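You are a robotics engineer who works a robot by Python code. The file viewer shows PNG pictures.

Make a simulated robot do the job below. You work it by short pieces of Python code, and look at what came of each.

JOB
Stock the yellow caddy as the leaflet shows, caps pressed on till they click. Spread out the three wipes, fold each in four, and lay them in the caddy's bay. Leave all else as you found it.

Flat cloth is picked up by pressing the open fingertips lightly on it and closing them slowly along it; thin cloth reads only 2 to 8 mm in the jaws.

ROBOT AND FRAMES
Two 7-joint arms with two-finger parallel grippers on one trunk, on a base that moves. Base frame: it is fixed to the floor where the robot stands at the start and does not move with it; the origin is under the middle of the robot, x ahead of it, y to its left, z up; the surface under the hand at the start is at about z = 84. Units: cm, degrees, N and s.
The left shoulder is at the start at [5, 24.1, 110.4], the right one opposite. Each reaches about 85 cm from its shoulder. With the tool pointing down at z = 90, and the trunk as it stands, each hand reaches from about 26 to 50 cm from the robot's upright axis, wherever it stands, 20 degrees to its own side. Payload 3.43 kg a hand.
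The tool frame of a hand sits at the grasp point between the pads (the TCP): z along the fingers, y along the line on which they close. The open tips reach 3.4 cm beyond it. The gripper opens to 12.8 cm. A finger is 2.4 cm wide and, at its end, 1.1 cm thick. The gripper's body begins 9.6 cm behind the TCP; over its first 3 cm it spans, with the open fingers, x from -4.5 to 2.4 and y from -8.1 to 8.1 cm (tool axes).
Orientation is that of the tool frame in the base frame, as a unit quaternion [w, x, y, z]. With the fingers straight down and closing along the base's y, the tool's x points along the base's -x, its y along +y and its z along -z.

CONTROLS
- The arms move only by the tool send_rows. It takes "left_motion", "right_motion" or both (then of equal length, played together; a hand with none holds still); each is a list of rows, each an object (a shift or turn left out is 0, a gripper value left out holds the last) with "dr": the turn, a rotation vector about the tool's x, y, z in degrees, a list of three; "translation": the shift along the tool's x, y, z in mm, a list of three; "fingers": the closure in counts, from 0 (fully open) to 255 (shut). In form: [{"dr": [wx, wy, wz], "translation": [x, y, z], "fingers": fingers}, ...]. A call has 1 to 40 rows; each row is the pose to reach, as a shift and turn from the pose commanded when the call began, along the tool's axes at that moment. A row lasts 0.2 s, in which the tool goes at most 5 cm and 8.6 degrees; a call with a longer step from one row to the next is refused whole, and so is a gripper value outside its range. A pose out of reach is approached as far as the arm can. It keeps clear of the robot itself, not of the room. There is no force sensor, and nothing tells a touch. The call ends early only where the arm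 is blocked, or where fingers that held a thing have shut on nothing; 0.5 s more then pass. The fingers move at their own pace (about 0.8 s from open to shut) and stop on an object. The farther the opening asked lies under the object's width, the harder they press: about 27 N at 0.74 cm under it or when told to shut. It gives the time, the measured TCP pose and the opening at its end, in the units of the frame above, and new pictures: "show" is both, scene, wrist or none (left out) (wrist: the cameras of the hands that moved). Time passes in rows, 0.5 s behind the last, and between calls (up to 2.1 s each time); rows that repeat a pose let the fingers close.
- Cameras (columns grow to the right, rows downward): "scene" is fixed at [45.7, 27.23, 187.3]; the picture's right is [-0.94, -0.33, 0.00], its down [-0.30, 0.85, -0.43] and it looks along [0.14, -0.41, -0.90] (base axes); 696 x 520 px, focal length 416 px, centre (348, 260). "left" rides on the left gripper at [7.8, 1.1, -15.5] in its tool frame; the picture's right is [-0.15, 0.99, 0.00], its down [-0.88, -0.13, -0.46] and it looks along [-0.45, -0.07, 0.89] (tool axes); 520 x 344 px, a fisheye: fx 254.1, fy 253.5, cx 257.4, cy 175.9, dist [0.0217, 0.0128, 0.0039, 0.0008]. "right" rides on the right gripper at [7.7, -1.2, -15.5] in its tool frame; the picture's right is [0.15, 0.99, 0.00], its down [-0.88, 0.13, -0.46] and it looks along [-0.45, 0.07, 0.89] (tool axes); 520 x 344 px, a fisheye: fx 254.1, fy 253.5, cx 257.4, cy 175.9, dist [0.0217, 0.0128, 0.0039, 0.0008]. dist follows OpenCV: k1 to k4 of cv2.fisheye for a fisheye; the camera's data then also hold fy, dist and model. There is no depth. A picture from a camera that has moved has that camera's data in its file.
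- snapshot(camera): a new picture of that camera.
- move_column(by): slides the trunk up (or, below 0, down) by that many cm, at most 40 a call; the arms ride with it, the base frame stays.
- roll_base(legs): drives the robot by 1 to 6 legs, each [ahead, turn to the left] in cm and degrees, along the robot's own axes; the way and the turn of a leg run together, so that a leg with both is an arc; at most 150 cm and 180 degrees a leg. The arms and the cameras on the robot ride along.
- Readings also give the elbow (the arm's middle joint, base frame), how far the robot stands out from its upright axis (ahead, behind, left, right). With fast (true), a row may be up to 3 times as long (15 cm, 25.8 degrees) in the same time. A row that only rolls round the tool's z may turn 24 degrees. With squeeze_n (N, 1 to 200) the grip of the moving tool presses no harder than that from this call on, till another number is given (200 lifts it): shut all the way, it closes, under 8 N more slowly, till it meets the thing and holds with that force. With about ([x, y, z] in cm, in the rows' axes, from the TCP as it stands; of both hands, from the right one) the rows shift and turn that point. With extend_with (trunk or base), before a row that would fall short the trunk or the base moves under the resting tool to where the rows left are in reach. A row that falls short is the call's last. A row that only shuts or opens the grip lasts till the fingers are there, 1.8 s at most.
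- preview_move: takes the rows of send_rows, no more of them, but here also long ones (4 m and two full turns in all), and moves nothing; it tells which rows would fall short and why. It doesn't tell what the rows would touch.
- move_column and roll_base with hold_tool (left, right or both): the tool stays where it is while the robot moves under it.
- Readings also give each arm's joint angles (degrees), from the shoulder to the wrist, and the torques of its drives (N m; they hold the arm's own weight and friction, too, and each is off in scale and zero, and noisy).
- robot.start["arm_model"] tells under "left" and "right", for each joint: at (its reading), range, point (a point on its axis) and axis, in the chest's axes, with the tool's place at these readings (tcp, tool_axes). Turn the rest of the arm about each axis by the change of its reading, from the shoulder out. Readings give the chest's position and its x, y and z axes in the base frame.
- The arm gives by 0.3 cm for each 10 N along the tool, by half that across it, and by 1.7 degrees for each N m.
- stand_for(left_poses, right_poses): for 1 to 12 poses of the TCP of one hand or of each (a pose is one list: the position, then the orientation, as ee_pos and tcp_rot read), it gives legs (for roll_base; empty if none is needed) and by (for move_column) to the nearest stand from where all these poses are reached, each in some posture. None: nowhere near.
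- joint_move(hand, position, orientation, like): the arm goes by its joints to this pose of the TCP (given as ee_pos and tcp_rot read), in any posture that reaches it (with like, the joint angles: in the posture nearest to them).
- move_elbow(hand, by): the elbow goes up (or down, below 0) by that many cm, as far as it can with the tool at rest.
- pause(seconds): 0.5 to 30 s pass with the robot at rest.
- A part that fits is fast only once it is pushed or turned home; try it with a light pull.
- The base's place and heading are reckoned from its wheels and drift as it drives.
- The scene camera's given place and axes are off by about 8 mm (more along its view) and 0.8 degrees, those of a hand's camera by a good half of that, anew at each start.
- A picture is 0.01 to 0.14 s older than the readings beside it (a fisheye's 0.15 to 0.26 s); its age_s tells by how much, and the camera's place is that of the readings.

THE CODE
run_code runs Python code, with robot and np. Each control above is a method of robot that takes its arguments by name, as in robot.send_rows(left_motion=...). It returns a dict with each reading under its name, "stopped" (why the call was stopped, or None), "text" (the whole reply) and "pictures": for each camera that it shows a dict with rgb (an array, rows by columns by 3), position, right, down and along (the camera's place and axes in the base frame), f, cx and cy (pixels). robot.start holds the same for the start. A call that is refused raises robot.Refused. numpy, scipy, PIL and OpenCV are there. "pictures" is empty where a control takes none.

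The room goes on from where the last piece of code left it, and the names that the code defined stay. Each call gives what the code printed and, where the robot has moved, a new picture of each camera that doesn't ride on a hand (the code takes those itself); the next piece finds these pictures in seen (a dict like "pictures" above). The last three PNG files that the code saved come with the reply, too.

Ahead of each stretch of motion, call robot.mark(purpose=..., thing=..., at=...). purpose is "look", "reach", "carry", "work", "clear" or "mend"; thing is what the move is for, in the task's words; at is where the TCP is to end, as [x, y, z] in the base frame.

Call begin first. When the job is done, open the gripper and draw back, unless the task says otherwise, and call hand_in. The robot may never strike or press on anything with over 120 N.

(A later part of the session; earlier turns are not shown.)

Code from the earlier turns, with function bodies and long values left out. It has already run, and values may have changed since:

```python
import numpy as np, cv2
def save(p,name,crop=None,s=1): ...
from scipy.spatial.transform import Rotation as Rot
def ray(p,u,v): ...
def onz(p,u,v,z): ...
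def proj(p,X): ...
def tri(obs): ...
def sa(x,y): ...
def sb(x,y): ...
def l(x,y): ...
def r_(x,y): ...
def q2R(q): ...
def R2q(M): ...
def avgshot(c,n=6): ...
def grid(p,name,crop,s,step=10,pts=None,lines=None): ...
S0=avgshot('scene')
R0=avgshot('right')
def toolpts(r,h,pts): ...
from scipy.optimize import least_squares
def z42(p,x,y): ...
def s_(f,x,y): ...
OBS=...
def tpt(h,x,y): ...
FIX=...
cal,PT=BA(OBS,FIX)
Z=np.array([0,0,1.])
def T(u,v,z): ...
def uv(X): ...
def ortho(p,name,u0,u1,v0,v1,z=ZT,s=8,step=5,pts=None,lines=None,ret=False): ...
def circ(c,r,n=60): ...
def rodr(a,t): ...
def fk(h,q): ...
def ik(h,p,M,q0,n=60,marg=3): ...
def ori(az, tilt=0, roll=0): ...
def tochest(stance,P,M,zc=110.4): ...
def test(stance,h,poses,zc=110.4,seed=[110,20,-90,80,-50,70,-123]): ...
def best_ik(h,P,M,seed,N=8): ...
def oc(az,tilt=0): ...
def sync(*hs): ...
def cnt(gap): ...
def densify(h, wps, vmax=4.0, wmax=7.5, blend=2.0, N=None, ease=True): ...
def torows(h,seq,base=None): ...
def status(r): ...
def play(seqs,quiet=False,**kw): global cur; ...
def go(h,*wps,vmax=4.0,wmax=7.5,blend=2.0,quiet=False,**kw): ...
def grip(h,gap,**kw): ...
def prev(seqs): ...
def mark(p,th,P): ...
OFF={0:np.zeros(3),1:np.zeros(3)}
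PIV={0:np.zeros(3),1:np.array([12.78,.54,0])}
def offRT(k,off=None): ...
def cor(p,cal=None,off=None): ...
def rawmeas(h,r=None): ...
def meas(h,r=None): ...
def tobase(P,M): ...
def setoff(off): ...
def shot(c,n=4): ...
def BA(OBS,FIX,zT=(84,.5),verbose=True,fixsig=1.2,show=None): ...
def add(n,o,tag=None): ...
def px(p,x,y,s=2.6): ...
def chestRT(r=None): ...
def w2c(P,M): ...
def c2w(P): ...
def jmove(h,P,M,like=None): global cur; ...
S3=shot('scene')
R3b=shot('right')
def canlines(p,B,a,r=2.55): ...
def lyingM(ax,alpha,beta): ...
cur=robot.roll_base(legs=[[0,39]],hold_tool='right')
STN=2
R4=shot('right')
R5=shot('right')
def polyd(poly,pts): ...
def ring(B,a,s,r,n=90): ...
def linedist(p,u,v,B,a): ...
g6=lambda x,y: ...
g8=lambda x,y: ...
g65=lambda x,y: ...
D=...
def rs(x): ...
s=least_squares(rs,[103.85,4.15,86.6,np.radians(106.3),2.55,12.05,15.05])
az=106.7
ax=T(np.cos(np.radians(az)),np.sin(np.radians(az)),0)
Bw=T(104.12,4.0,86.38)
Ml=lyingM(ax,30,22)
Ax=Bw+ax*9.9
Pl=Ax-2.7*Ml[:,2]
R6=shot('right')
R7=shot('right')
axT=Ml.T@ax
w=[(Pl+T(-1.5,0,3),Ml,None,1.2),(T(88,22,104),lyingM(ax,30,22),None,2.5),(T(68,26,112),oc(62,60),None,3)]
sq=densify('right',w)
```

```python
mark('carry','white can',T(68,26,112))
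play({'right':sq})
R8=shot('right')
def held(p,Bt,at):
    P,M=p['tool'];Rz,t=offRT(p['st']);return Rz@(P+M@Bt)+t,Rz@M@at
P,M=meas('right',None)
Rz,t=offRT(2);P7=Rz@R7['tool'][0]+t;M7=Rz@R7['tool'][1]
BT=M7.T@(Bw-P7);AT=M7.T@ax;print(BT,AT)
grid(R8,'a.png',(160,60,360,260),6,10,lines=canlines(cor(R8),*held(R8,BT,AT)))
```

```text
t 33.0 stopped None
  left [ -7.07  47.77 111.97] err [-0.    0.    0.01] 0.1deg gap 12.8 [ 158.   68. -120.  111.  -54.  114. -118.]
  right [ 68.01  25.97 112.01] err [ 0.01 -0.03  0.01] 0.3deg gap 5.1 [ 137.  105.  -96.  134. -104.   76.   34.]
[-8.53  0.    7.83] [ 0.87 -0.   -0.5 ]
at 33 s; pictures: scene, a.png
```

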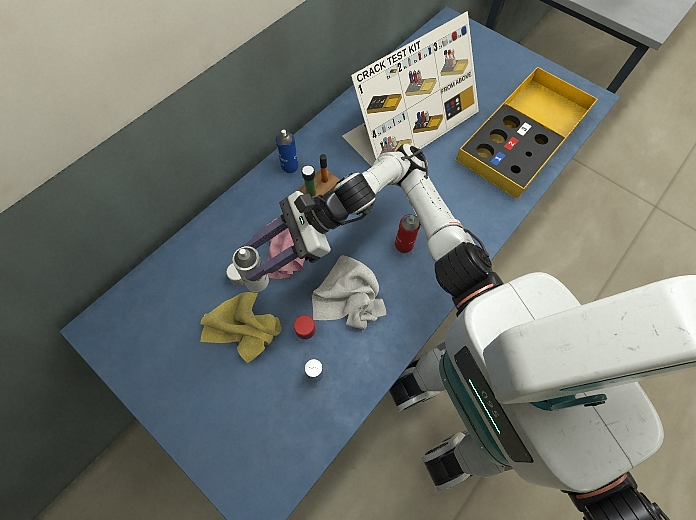

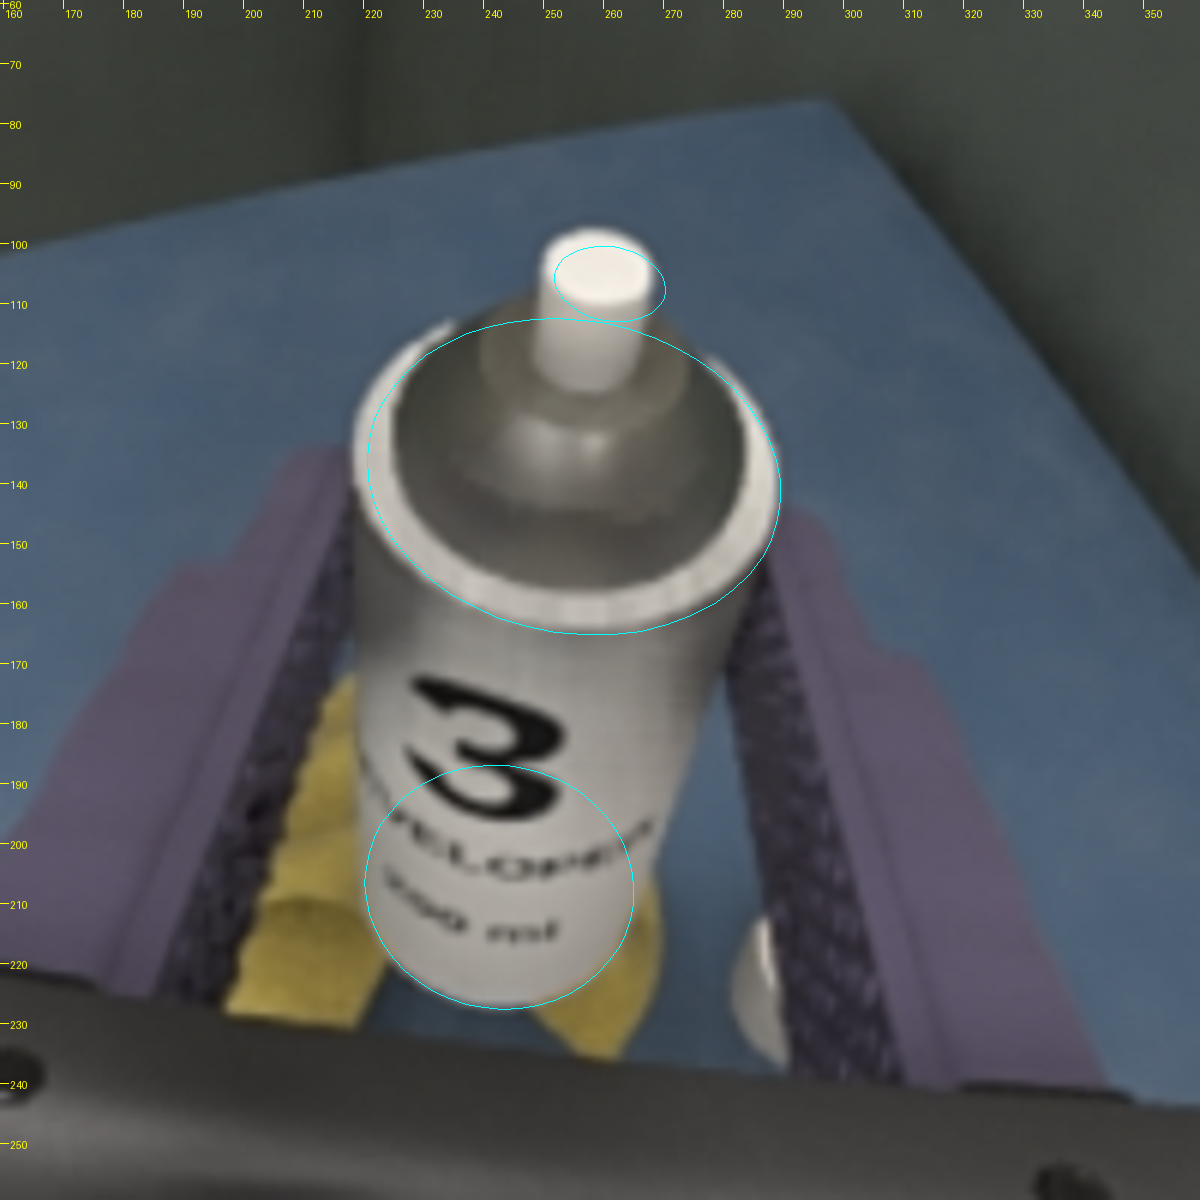

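```python
def virt(dh,du=0,dv=0):
    # map a world pose that is wanted after a base move into the present world
    c=chestRT()[1]*[1,1,0];Rz=rodr([0,0,1],np.radians(-dh));c2=c+T(du,dv,0)
    return lambda P,M:(Rz@(np.array(P)-c2)+c,Rz@M)
def canpose(Bxy,zb,M,Bt=None):
    Bt=BT if Bt is None else Bt
    return np.array([Bxy[0],Bxy[1],zb])-M@Bt
H3=T(54.4,-63.1,88.2)
print(uv(np.array(cur['right_elbow'])))
for dh in (-49,-56):
  for a in (-45,-60):
    f=virt(dh);M=oc(a,60)
    w=[f(T(58,-38,109),oc((a+62+dh)/2,60)),f(canpose(H3,93,M)-6*T(np.cos(np.radians(a)),np.sin(np.radians(a)),0),M),f(canpose(H3,90,M),M),f(canpose(H3,84.3,M),M)]
    print(dh,a);prev({'right':densify('right',w)})
```

```text
[ 62.21 -15.27 105.7 ]
-49 -45
15 rows: every row is in reach
-49 -60
15 rows: every row is in reach
-56 -45
14 rows: every row is in reach
-56 -60
15 rows: every row is in reach
at 33 s; pictures: scene
```

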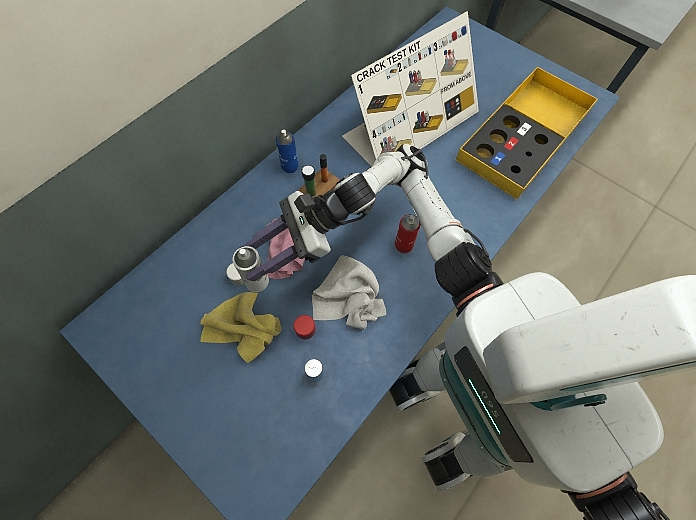

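```python
def newstance(k):
    global STN
    OFF[k]=OFF[STN].copy();PIV[k]=PIV[STN].copy();STN=k;sync()
mark('carry','white can',canpose(H3,92,oc(-55,60)))
cur=robot.roll_base(legs=[[0,-48]]);newstance(3);OFF[3]=OFF[1].copy();sync();status(cur)
R9=shot('right')
M3=oc(-55,60);back=T(np.cos(np.radians(-55)),np.sin(np.radians(-55)),0)
w=[(T(56,-38,109),oc(-22,60),None,3),(canpose(H3,93,M3)-8*back,M3,None,2.5)]
sq=densify('right',w);r=prev({'right':sq});assert 'every row' in r['text']
play({'right':sq})
R10=shot('right');save(R9,'a.png',None,2.6);save(R10,'b.png',None,2.6)
```

```text
t 35.7 stopped None
  left [ 30.91  47.56 111.94] err [0. 0. 0.] 0.0deg gap 12.8 [ 158.   67. -120.  111.  -54.  114. -118.]
  right [ 64.77 -22.86 111.95] err [0. 0. 0.] 0.0deg gap 5.1 [ 137.  105.  -96.  134. -104.   76.   34.]
16 rows: right hand would fall short: row 7, 8, 9, 10 (row 7: joint 4 at its end (1 is at the shoulder); short by 2.7 cm and 6.0 degrees; another posture of the arm reaches the last pose; with extend_with the robot looks for a place from which the rows are in reach)
Traceback (most recent call last):
  File "code31", line 10, in <module>
    sq=densify('right',w);r=prev({'right':sq});assert 'every row' in r['text']
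                                                      ^^^^^^^^^^^^^^^^^^^^^^^^
AssertionError
at 36 s; pictures: scene
```

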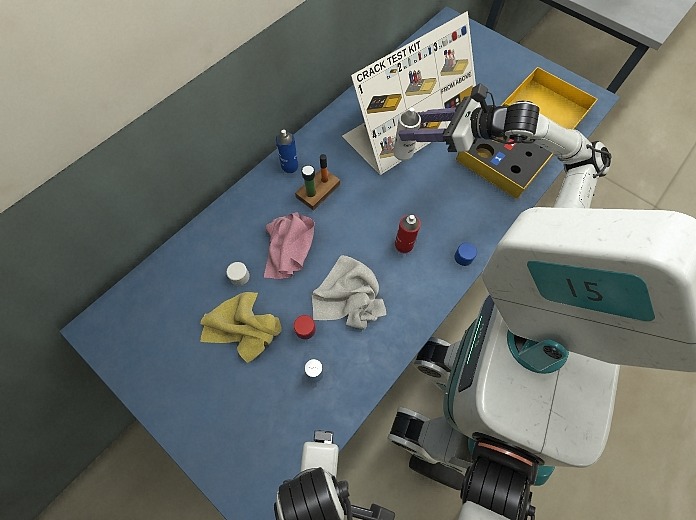

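```python
for mid,a,bk in (((61,-43,107),-22,6),((62,-45,106),-22,5),((62,-47,106),-20,4)):
    w=[(T(*mid),oc(a,60),None,3),(canpose(H3,92.5,M3)-bk*back,M3,None,2.0)]
    sq=densify('right',w);r=prev({'right':sq})
    if 'every row' in r['text']:break
assert 'every row' in r['text']
play({'right':sq})
R10=shot('right');save(R9,'a.png',None,2.6);save(R10,'b.png',None,2.6)
```

```text
18 rows: every row is in reach
t 40.3 stopped None
  left [ 30.93  47.52 111.95] err [ 0.01 -0.04  0.01] 0.1deg gap 12.8 [ 158.   67. -120.  111.  -54.  114. -118.]
  right [ 49.55 -56.05 103.78] err [ 0.04  0.07 -0.03] 0.2deg gap 5.1 [ 129.  138.  -89.  134. -146.   94.   46.]
at 40 s; pictures: scene, a.png, b.png
```

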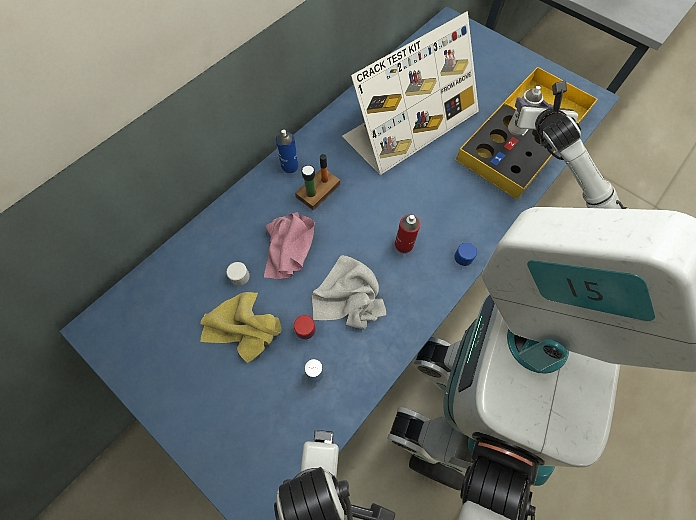

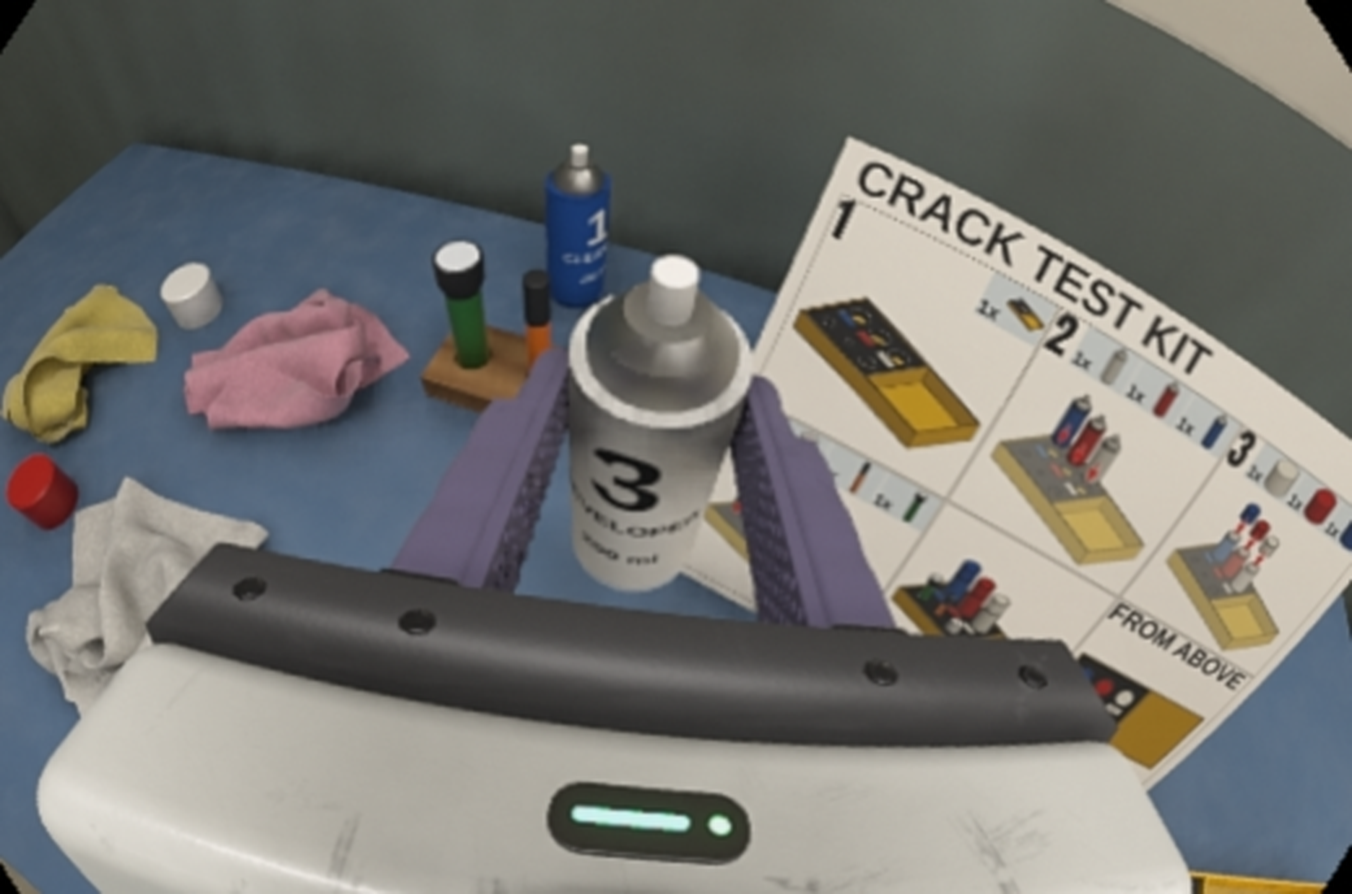

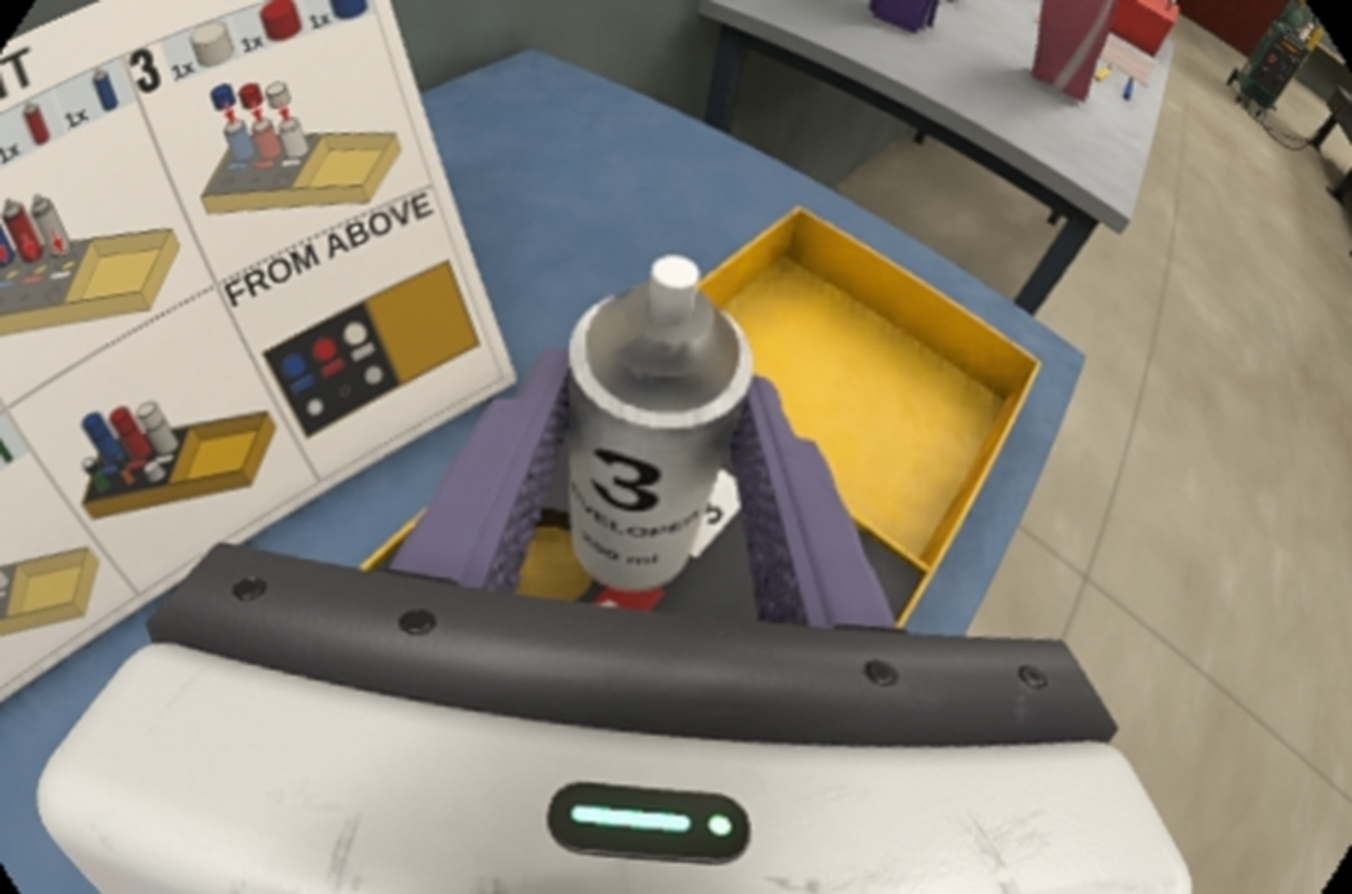

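```python
grid(S3,'a.png',(445,55,625,205),8,5)
grid(R10,'b.png',(170,60,430,260),5.5,10)
save(R10,'c.png',(0,0,210,260),5)
```

```text
at 40 s; pictures: a.png, b.png, c.png
```

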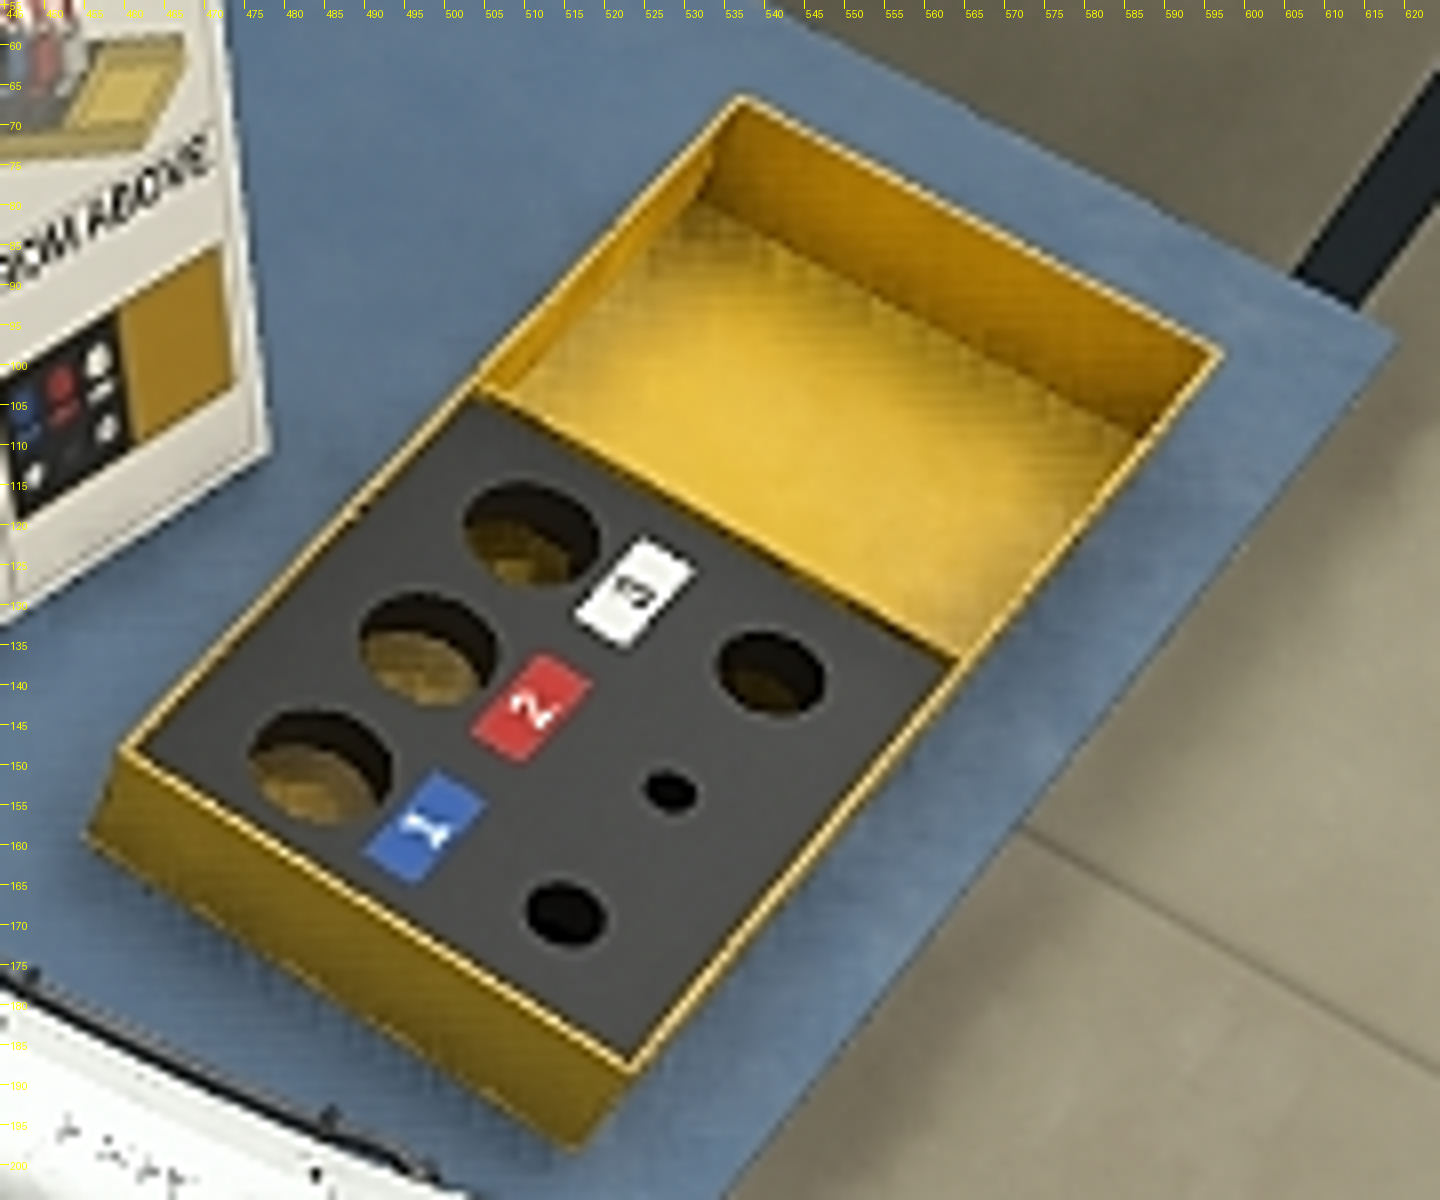

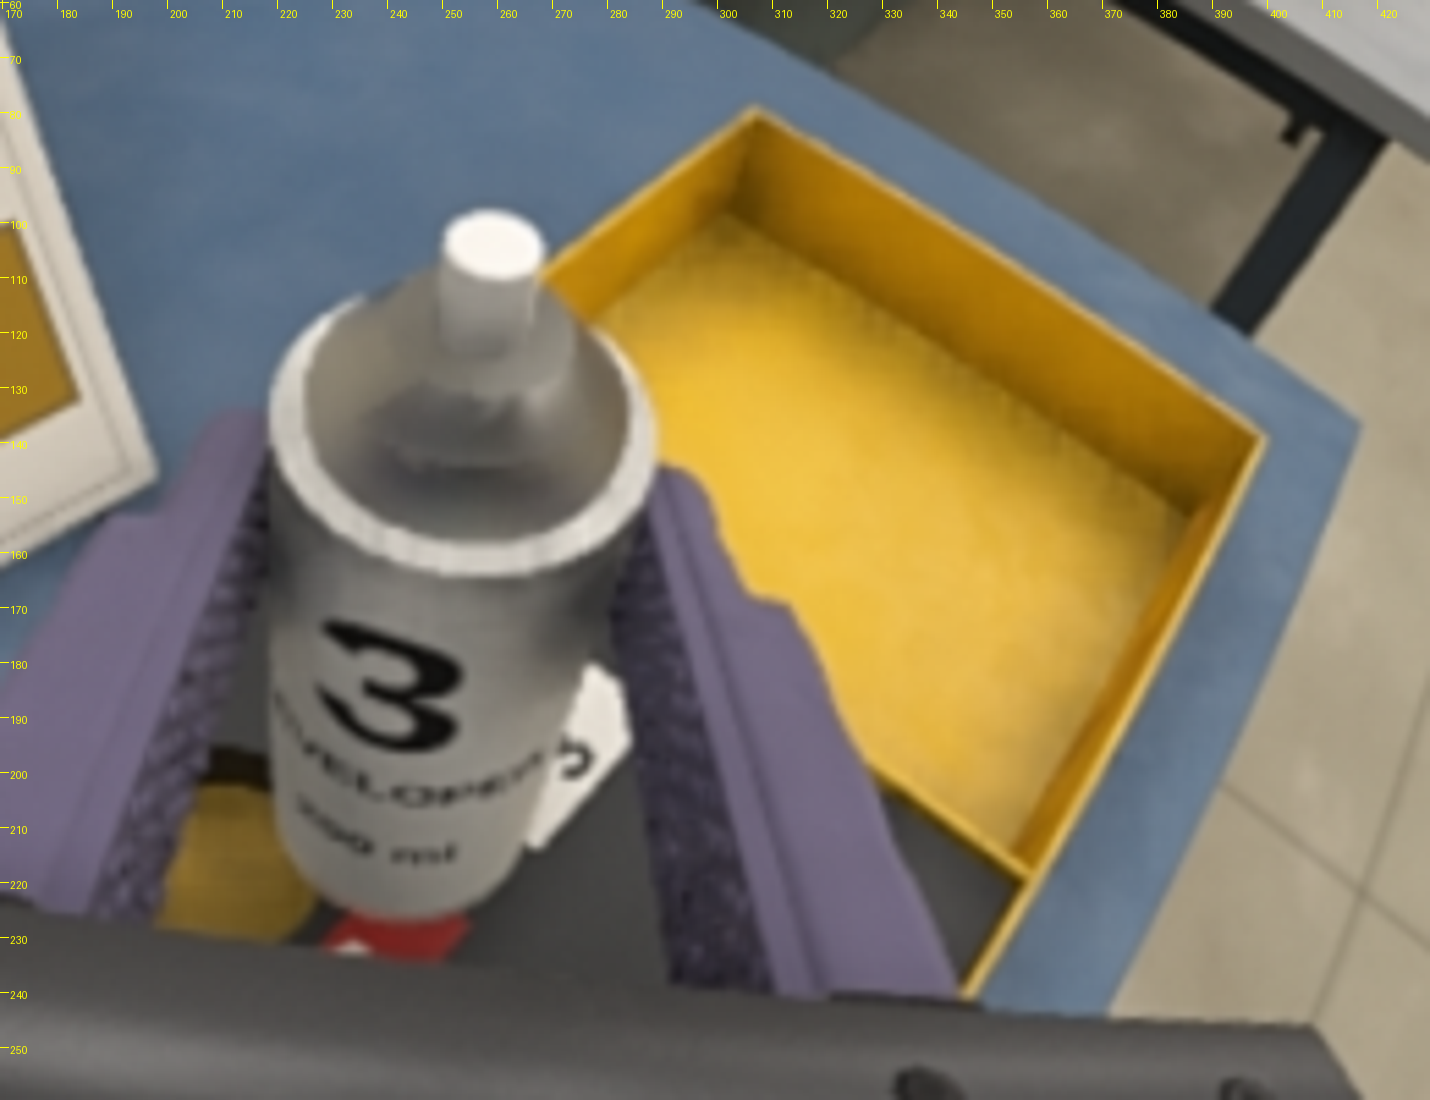

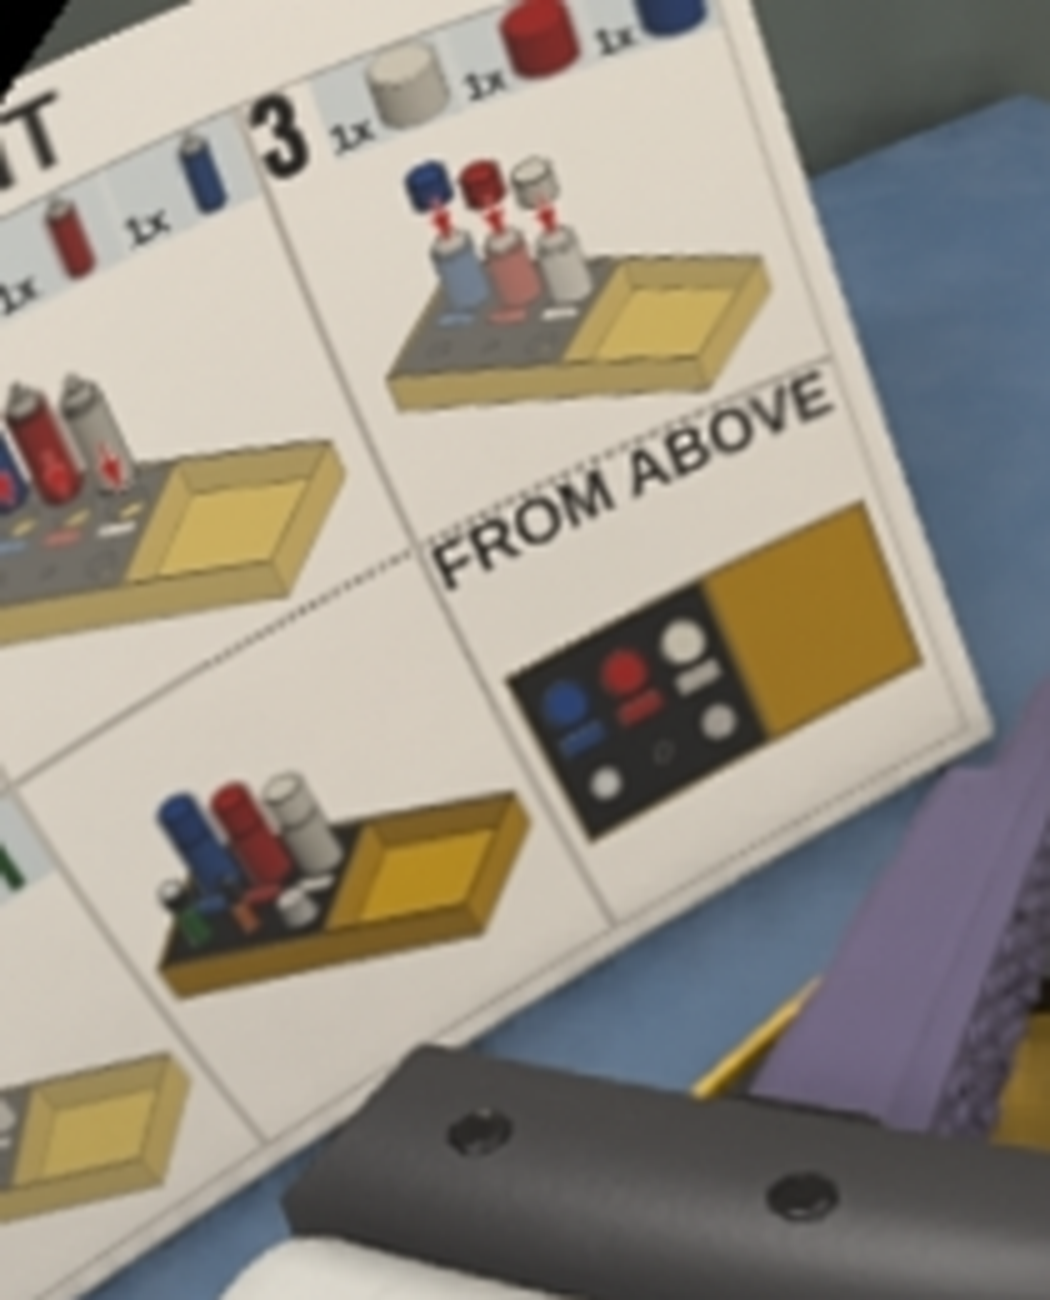

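```python
def G(p,crop,s): return lambda x,y:(p,crop[0]+x/s-.5,crop[1]+y/s-.5)
a=G(S0,(445,55),8);b=G(R10,(170,60),5.5)
for n,(x,y) in dict(torch=(458,256),marker=(536,276),bnoz=(580,149),wcap=(186,281),rcap=(31,478),yel2=(156,361)).items(): add(n,px(R9,x,y))
for n,o1,o2,tag in [('cad2',a(741,98),b(756,110),'rim'),('cad3',a(1219,354),b(1262,438),'rim'),('tc2',a(1397,338),b(1364,424),'T'),('leaf3',a(272,452),b(160,472),'T'),
   ('l3a',a(697,570),b(633,743),'foam'),('l3b',a(622,650),b(535,853),'foam'),('l2a',a(594,682),b(472,926),'foam'),('cad4',a(964,659),b(1034,879),'rim')]:
    add(n,o1,tag);add(n,o2)
add('cad5',a(631,1068),'rim');add('cad5',z42(R0,284,117))
OBS['cadT']=([a(124,750)]+OBS['cadT'][0][1:],'rim')
add('ht',a(566,915),'foam');add('ht',z42(R0,183,200));add('hm',a(670,791),'foam');add('hm',z42(R0,78,149))
OBS['h1']=([a(320,767),OBS['h1'][0][1]],'foam');OBS['h2']=([a(429,649),OBS['h2'][0][1]],'foam')
BA(OBS,FIX,zT=(84.02,.15),show=['cad2','cad3','cad4','cad5','cadT','l3a','l3b','l2a','h1','h2','ht','hm','torch','marker','bnoz','wcap','noz','rcap','jar','bcap'])
ZF=PT['l3a'][2];Sc=cor(S0)
HS={n:onz(Sc,*a(x,y)[1:],ZF) for n,(x,y) in dict(h1=(320,767),h2=(429,649),h3=(532,534),ht=(566,915),hm=(670,791),hj=(771,674)).items()}
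for n in HS: print(n,uv(HS[n]))
Rc=cor(R10)
grid(R10,'a.png',(180,150,330,250),9,10,lines=[proj(Rc,circ(HS[n],2.75)) for n in('h2','h3')])
grid(S3,'b.png',(465,105,565,185),13,5,lines=[proj(Sc,circ(HS[n],rr)) for n,rr in dict(h1=2.75,h2=2.75,h3=2.75,ht=1.5,hm=1,hj=2.1).items()])
```

```text
{'scene': array([-0.62,  0.54, -0.23,  1.  , -0.  ,  0.73]), 'left': array([-0.62, -0.11, -0.39,  0.4 ,  0.06,  0.9 ]), 'right': array([-0.57, -0.13, -0.11,  0.51,  0.13, -0.44])} {0: array([0., 0., 0.]), 1: array([-0.03, -0.15,  0.01]), 2: array([-0.02, -0.13, -0.47]), 3: array([ 0.07,  0.04, -0.03])} {'T': 84.2, 'cap': 87.69, 'foam': 88.75, 'noz': 99.32, 'rim': 89.26} cost 53.887516024447606
noz [54.05 -9.19 99.26] [[0.2, -0.8], [0.3, 0.0], [0.1, -0.0], [-0.4, -0.1], [0.2, 0.1]]
bcap [ 39.45 -17.26  87.7 ] [[-0.0, 0.3], [-0.1, 0.1], [-0.1, -0.0]]
rcap [58.1  26.1  87.69] [[-0.1, -0.1], [0.1, 0.1], [-0.1, 0.3], [-0.1, 0.7]]
jar [48.66 32.41 91.36] [[0.1, -0.1], [-0.2, -0.0], [0.3, 0.1]]
cadT [ 60.18 -43.06  89.25] [[-0.6, 0.1], [0.6, -0.0], [-0.9, -0.4]]
h1 [ 54.2  -47.89  88.73] [[0.3, 0.1], [0.0, 0.2]]
h2 [ 54.25 -55.32  88.74] [[0.1, 0.2], [-0.1, 0.1]]
wcap [81.09 27.13 87.69] [[-0.3, -0.0], [-0.2, 0.2], [0.6, 0.6], [-0.1, -0.5], [0.1, 0.1]]
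torch [83.89 -3.62 97.01] [[0.3, 0.4], [0.1, -0.1], [0.2, -0.1], [-0.0, -0.2]]
marker [83.96 -9.49 97.  ] [[0.2, 0.4], [-0.2, 0.4], [0.2, -0.3], [-0.2, 0.4]]
bnoz [96.35 -7.36 99.38] [[0.1, 0.5], [-0.0, 0.1], [-0.4, -0.0], [0.7, -0.1]]
cad2 [ 60.39 -88.74  89.26] [[0.1, -0.1], [-0.1, 0.1]]
cad3 [ 38.77 -88.9   89.26] [[0.2, -0.3], [-0.1, 0.2]]
l3a [ 48.69 -64.53  88.81] [[-1.7, 1.8], [0.4, -0.3]]
l3b [ 48.73 -60.5   88.71] [[0.6, -0.4], [-0.2, 0.1]]
l2a [ 48.68 -58.11  88.75] [[0.2, 0.2], [-0.1, -0.1]]
cad4 [ 38.59 -68.07  89.26] [[0.7, -0.0], [-0.3, 0.0]]
cad5 [ 38.54 -43.26  89.26] [[-0.2, 0.1], [-0.1, -0.1]]
ht [ 43.82 -48.01  88.75] [[-0.0, 0.1], [-0.1, -0.0]]
hm [ 43.85 -55.51  88.74] [[0.1, 0.2], [-0.1, 0.1]]
h1 [ 54.28 -47.77  88.81]
h2 [ 54.29 -55.29  88.81]
h3 [ 54.39 -62.84  88.81]
ht [ 43.82 -47.99  88.81]
hm [ 43.91 -55.47  88.81]
hj [ 43.92 -62.88  88.81]
at 40 s; pictures: a.png, b.png
```

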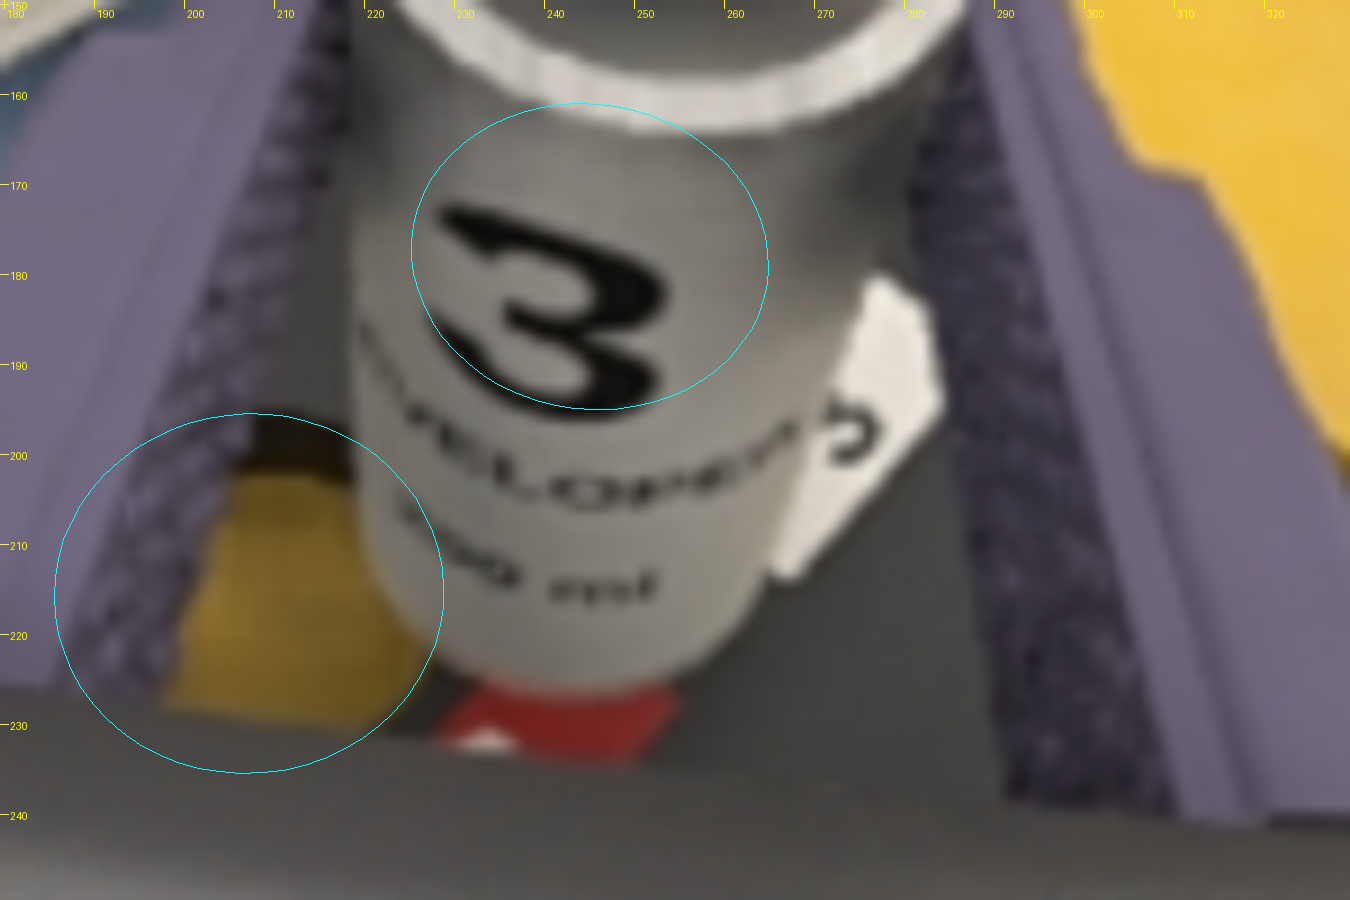

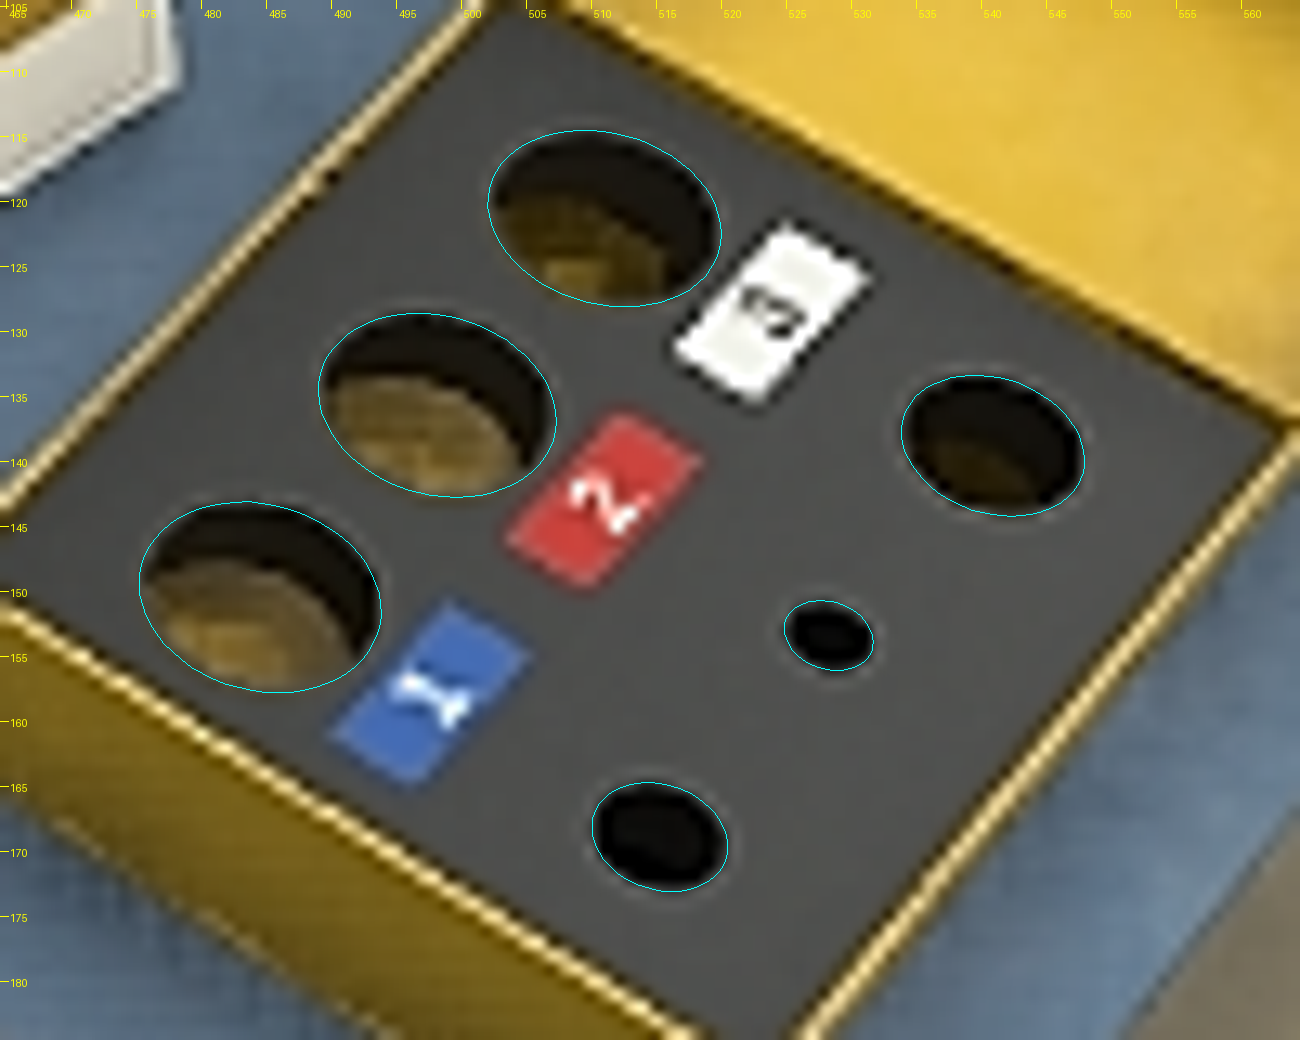

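```python
OBS.pop('l3a');BA(OBS,FIX,zT=(84.02,.1),show=['h1','h2','noz'])
ZF=PT['l3b'][2];Sc=cor(S0)
HS={n:onz(Sc,*a(x,y)[1:],ZF) for n,(x,y) in dict(h1=(320,767),h2=(429,649),h3=(532,534),ht=(566,915),hm=(670,791),hj=(771,674)).items()}
def toolcam(p):
    # camera expressed in the tool frame
    q=dict(p);q['st']=0;q=cor(q);P,M=p['tool'];q['position']=M.T@(q['position']-P)
    for k in('right','down','along'):q[k]=M.T@q[k]
    return q
tc=toolcam(R10);bb=lambda x,y:b(x,y)[1:]
side=[bb(270,560),bb(272,760),bb(592,640),bb(545,790)];top=[bb(269,410),bb(310,512),bb(400,565),bb(490,577),bb(600,535),bb(657,430),bb(310,325),bb(615,340)];bot=[bb(300,865),bb(360,910),bb(410,920),bb(470,903),bb(515,855)];nz=bb(494,244)
def rs(x):
    B=x[:3];a=np.array([np.cos(x[3]),x[4],-np.sin(x[3])]);a/=np.linalg.norm(a)
    r=[(linedist(tc,*q,B,a)-x[5])*10 for q in side]+list(polyd(proj(tc,ring(B,a,x[6],x[5])),top))+list(polyd(proj(tc,ring(B,a,0,x[5])),bot))+list(proj(tc,B+a*x[7])-nz)
    return r+[(x[5]-2.61)/.04,(x[3]-np.radians(30))/.02,(x[6]-12.25)/.3,(x[7]-15.2)/.3]+list((B-BT)[[0,2]]/.5)
s=least_squares(rs,[*BT,np.radians(30),0,2.6,12.2,15.2]);print(s.x,np.degrees(s.x[3:5]),s.fun,BT)
BT2=s.x[:3];AT2=np.array([np.cos(s.x[3]),s.x[4],-np.sin(s.x[3])]);AT2/=np.linalg.norm(AT2);CR,CL1,CL2=s.x[5:]
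def upright(M,at):
    w=M@at;c=np.cross(w,Z);return rodr(c/max(np.linalg.norm(c),1e-9),np.arcsin(np.linalg.norm(c)))@M
M3u=upright(M3,AT2);print(np.degrees(Rot.from_matrix(M3u@M3.T).magnitude()),uv(HS['h3']))
Ph=canpose(HS['h3'],ZF+1.5,M3u,BT2)
sq=densify('right',[(Ph+Z*1.5,M3u,None,1.5),(Ph,M3u,None,.8)]);r=prev({'right':sq});assert 'every row' in r['text']
mark('carry','white can',Ph);play({'right':sq})
R11=shot('right');Rc=cor(R11)
grid(R11,'a.png',(180,150,330,250),9,10);grid(R11,'b.png',(180,150,330,250),9,10,lines=[proj(Rc,circ(HS[n],2.75)) for n in('h2','h3')]+[proj(toolcam(R11),ring(BT2,AT2,0,CR))])
```

```text
{'scene': array([-0.62,  0.53, -0.28,  0.98,  0.01,  0.69]), 'left': array([-0.61, -0.09, -0.41,  0.4 ,  0.06,  0.9 ]), 'right': array([-0.55, -0.13, -0.12,  0.49,  0.13, -0.43])} {0: array([0., 0., 0.]), 1: array([-0.02, -0.16,  0.03]), 2: array([ 0.01, -0.11, -0.47]), 3: array([0.07, 0.01, 0.02])} {'T': 84.14, 'cap': 87.67, 'foam': 88.5, 'noz': 99.3, 'rim': 89.21} cost 44.53572590793125
noz [54.07 -9.19 99.23] [[0.3, -0.8], [0.3, 0.0], [0.1, 0.0], [-0.4, -0.1], [0.2, 0.1]]
h1 [ 54.35 -48.11  88.49] [[0.2, 0.0], [0.0, 0.2]]
h2 [ 54.4  -55.59  88.5 ] [[0.0, 0.1], [-0.1, 0.0]]
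[-8.47  0.02  7.87  0.53 -0.01  2.61 12.18 15.23] [30.48 -0.53] [-0.08  0.56 -0.38  0.64 -0.32  0.39  0.37  0.33 -0.91 -0.02 -0.2   0.51 -0.34 -0.16  0.22  0.02 -0.35 -0.28 -0.02  0.07  0.42 -0.24  0.1   0.12
  0.06] [-8.53  0.    7.83]
0.7179350438926024 [ 54.54 -63.21  88.48]
8 rows: every row is in reach
t 42.2 stopped None
  left [ 30.93  47.72 111.95] err [ 0.01 -0.04  0.01] 0.1deg gap 12.8 [ 158.   67. -120.  111.  -54.  114. -118.]
  right [ 53.1  -61.22 101.23] err [ 0.05  0.02 -0.05] 0.2deg gap 5.1 [ 129.  135.  -95.  121. -149.   83.   45.]
at 42 s; pictures: scene, a.png, b.png
```

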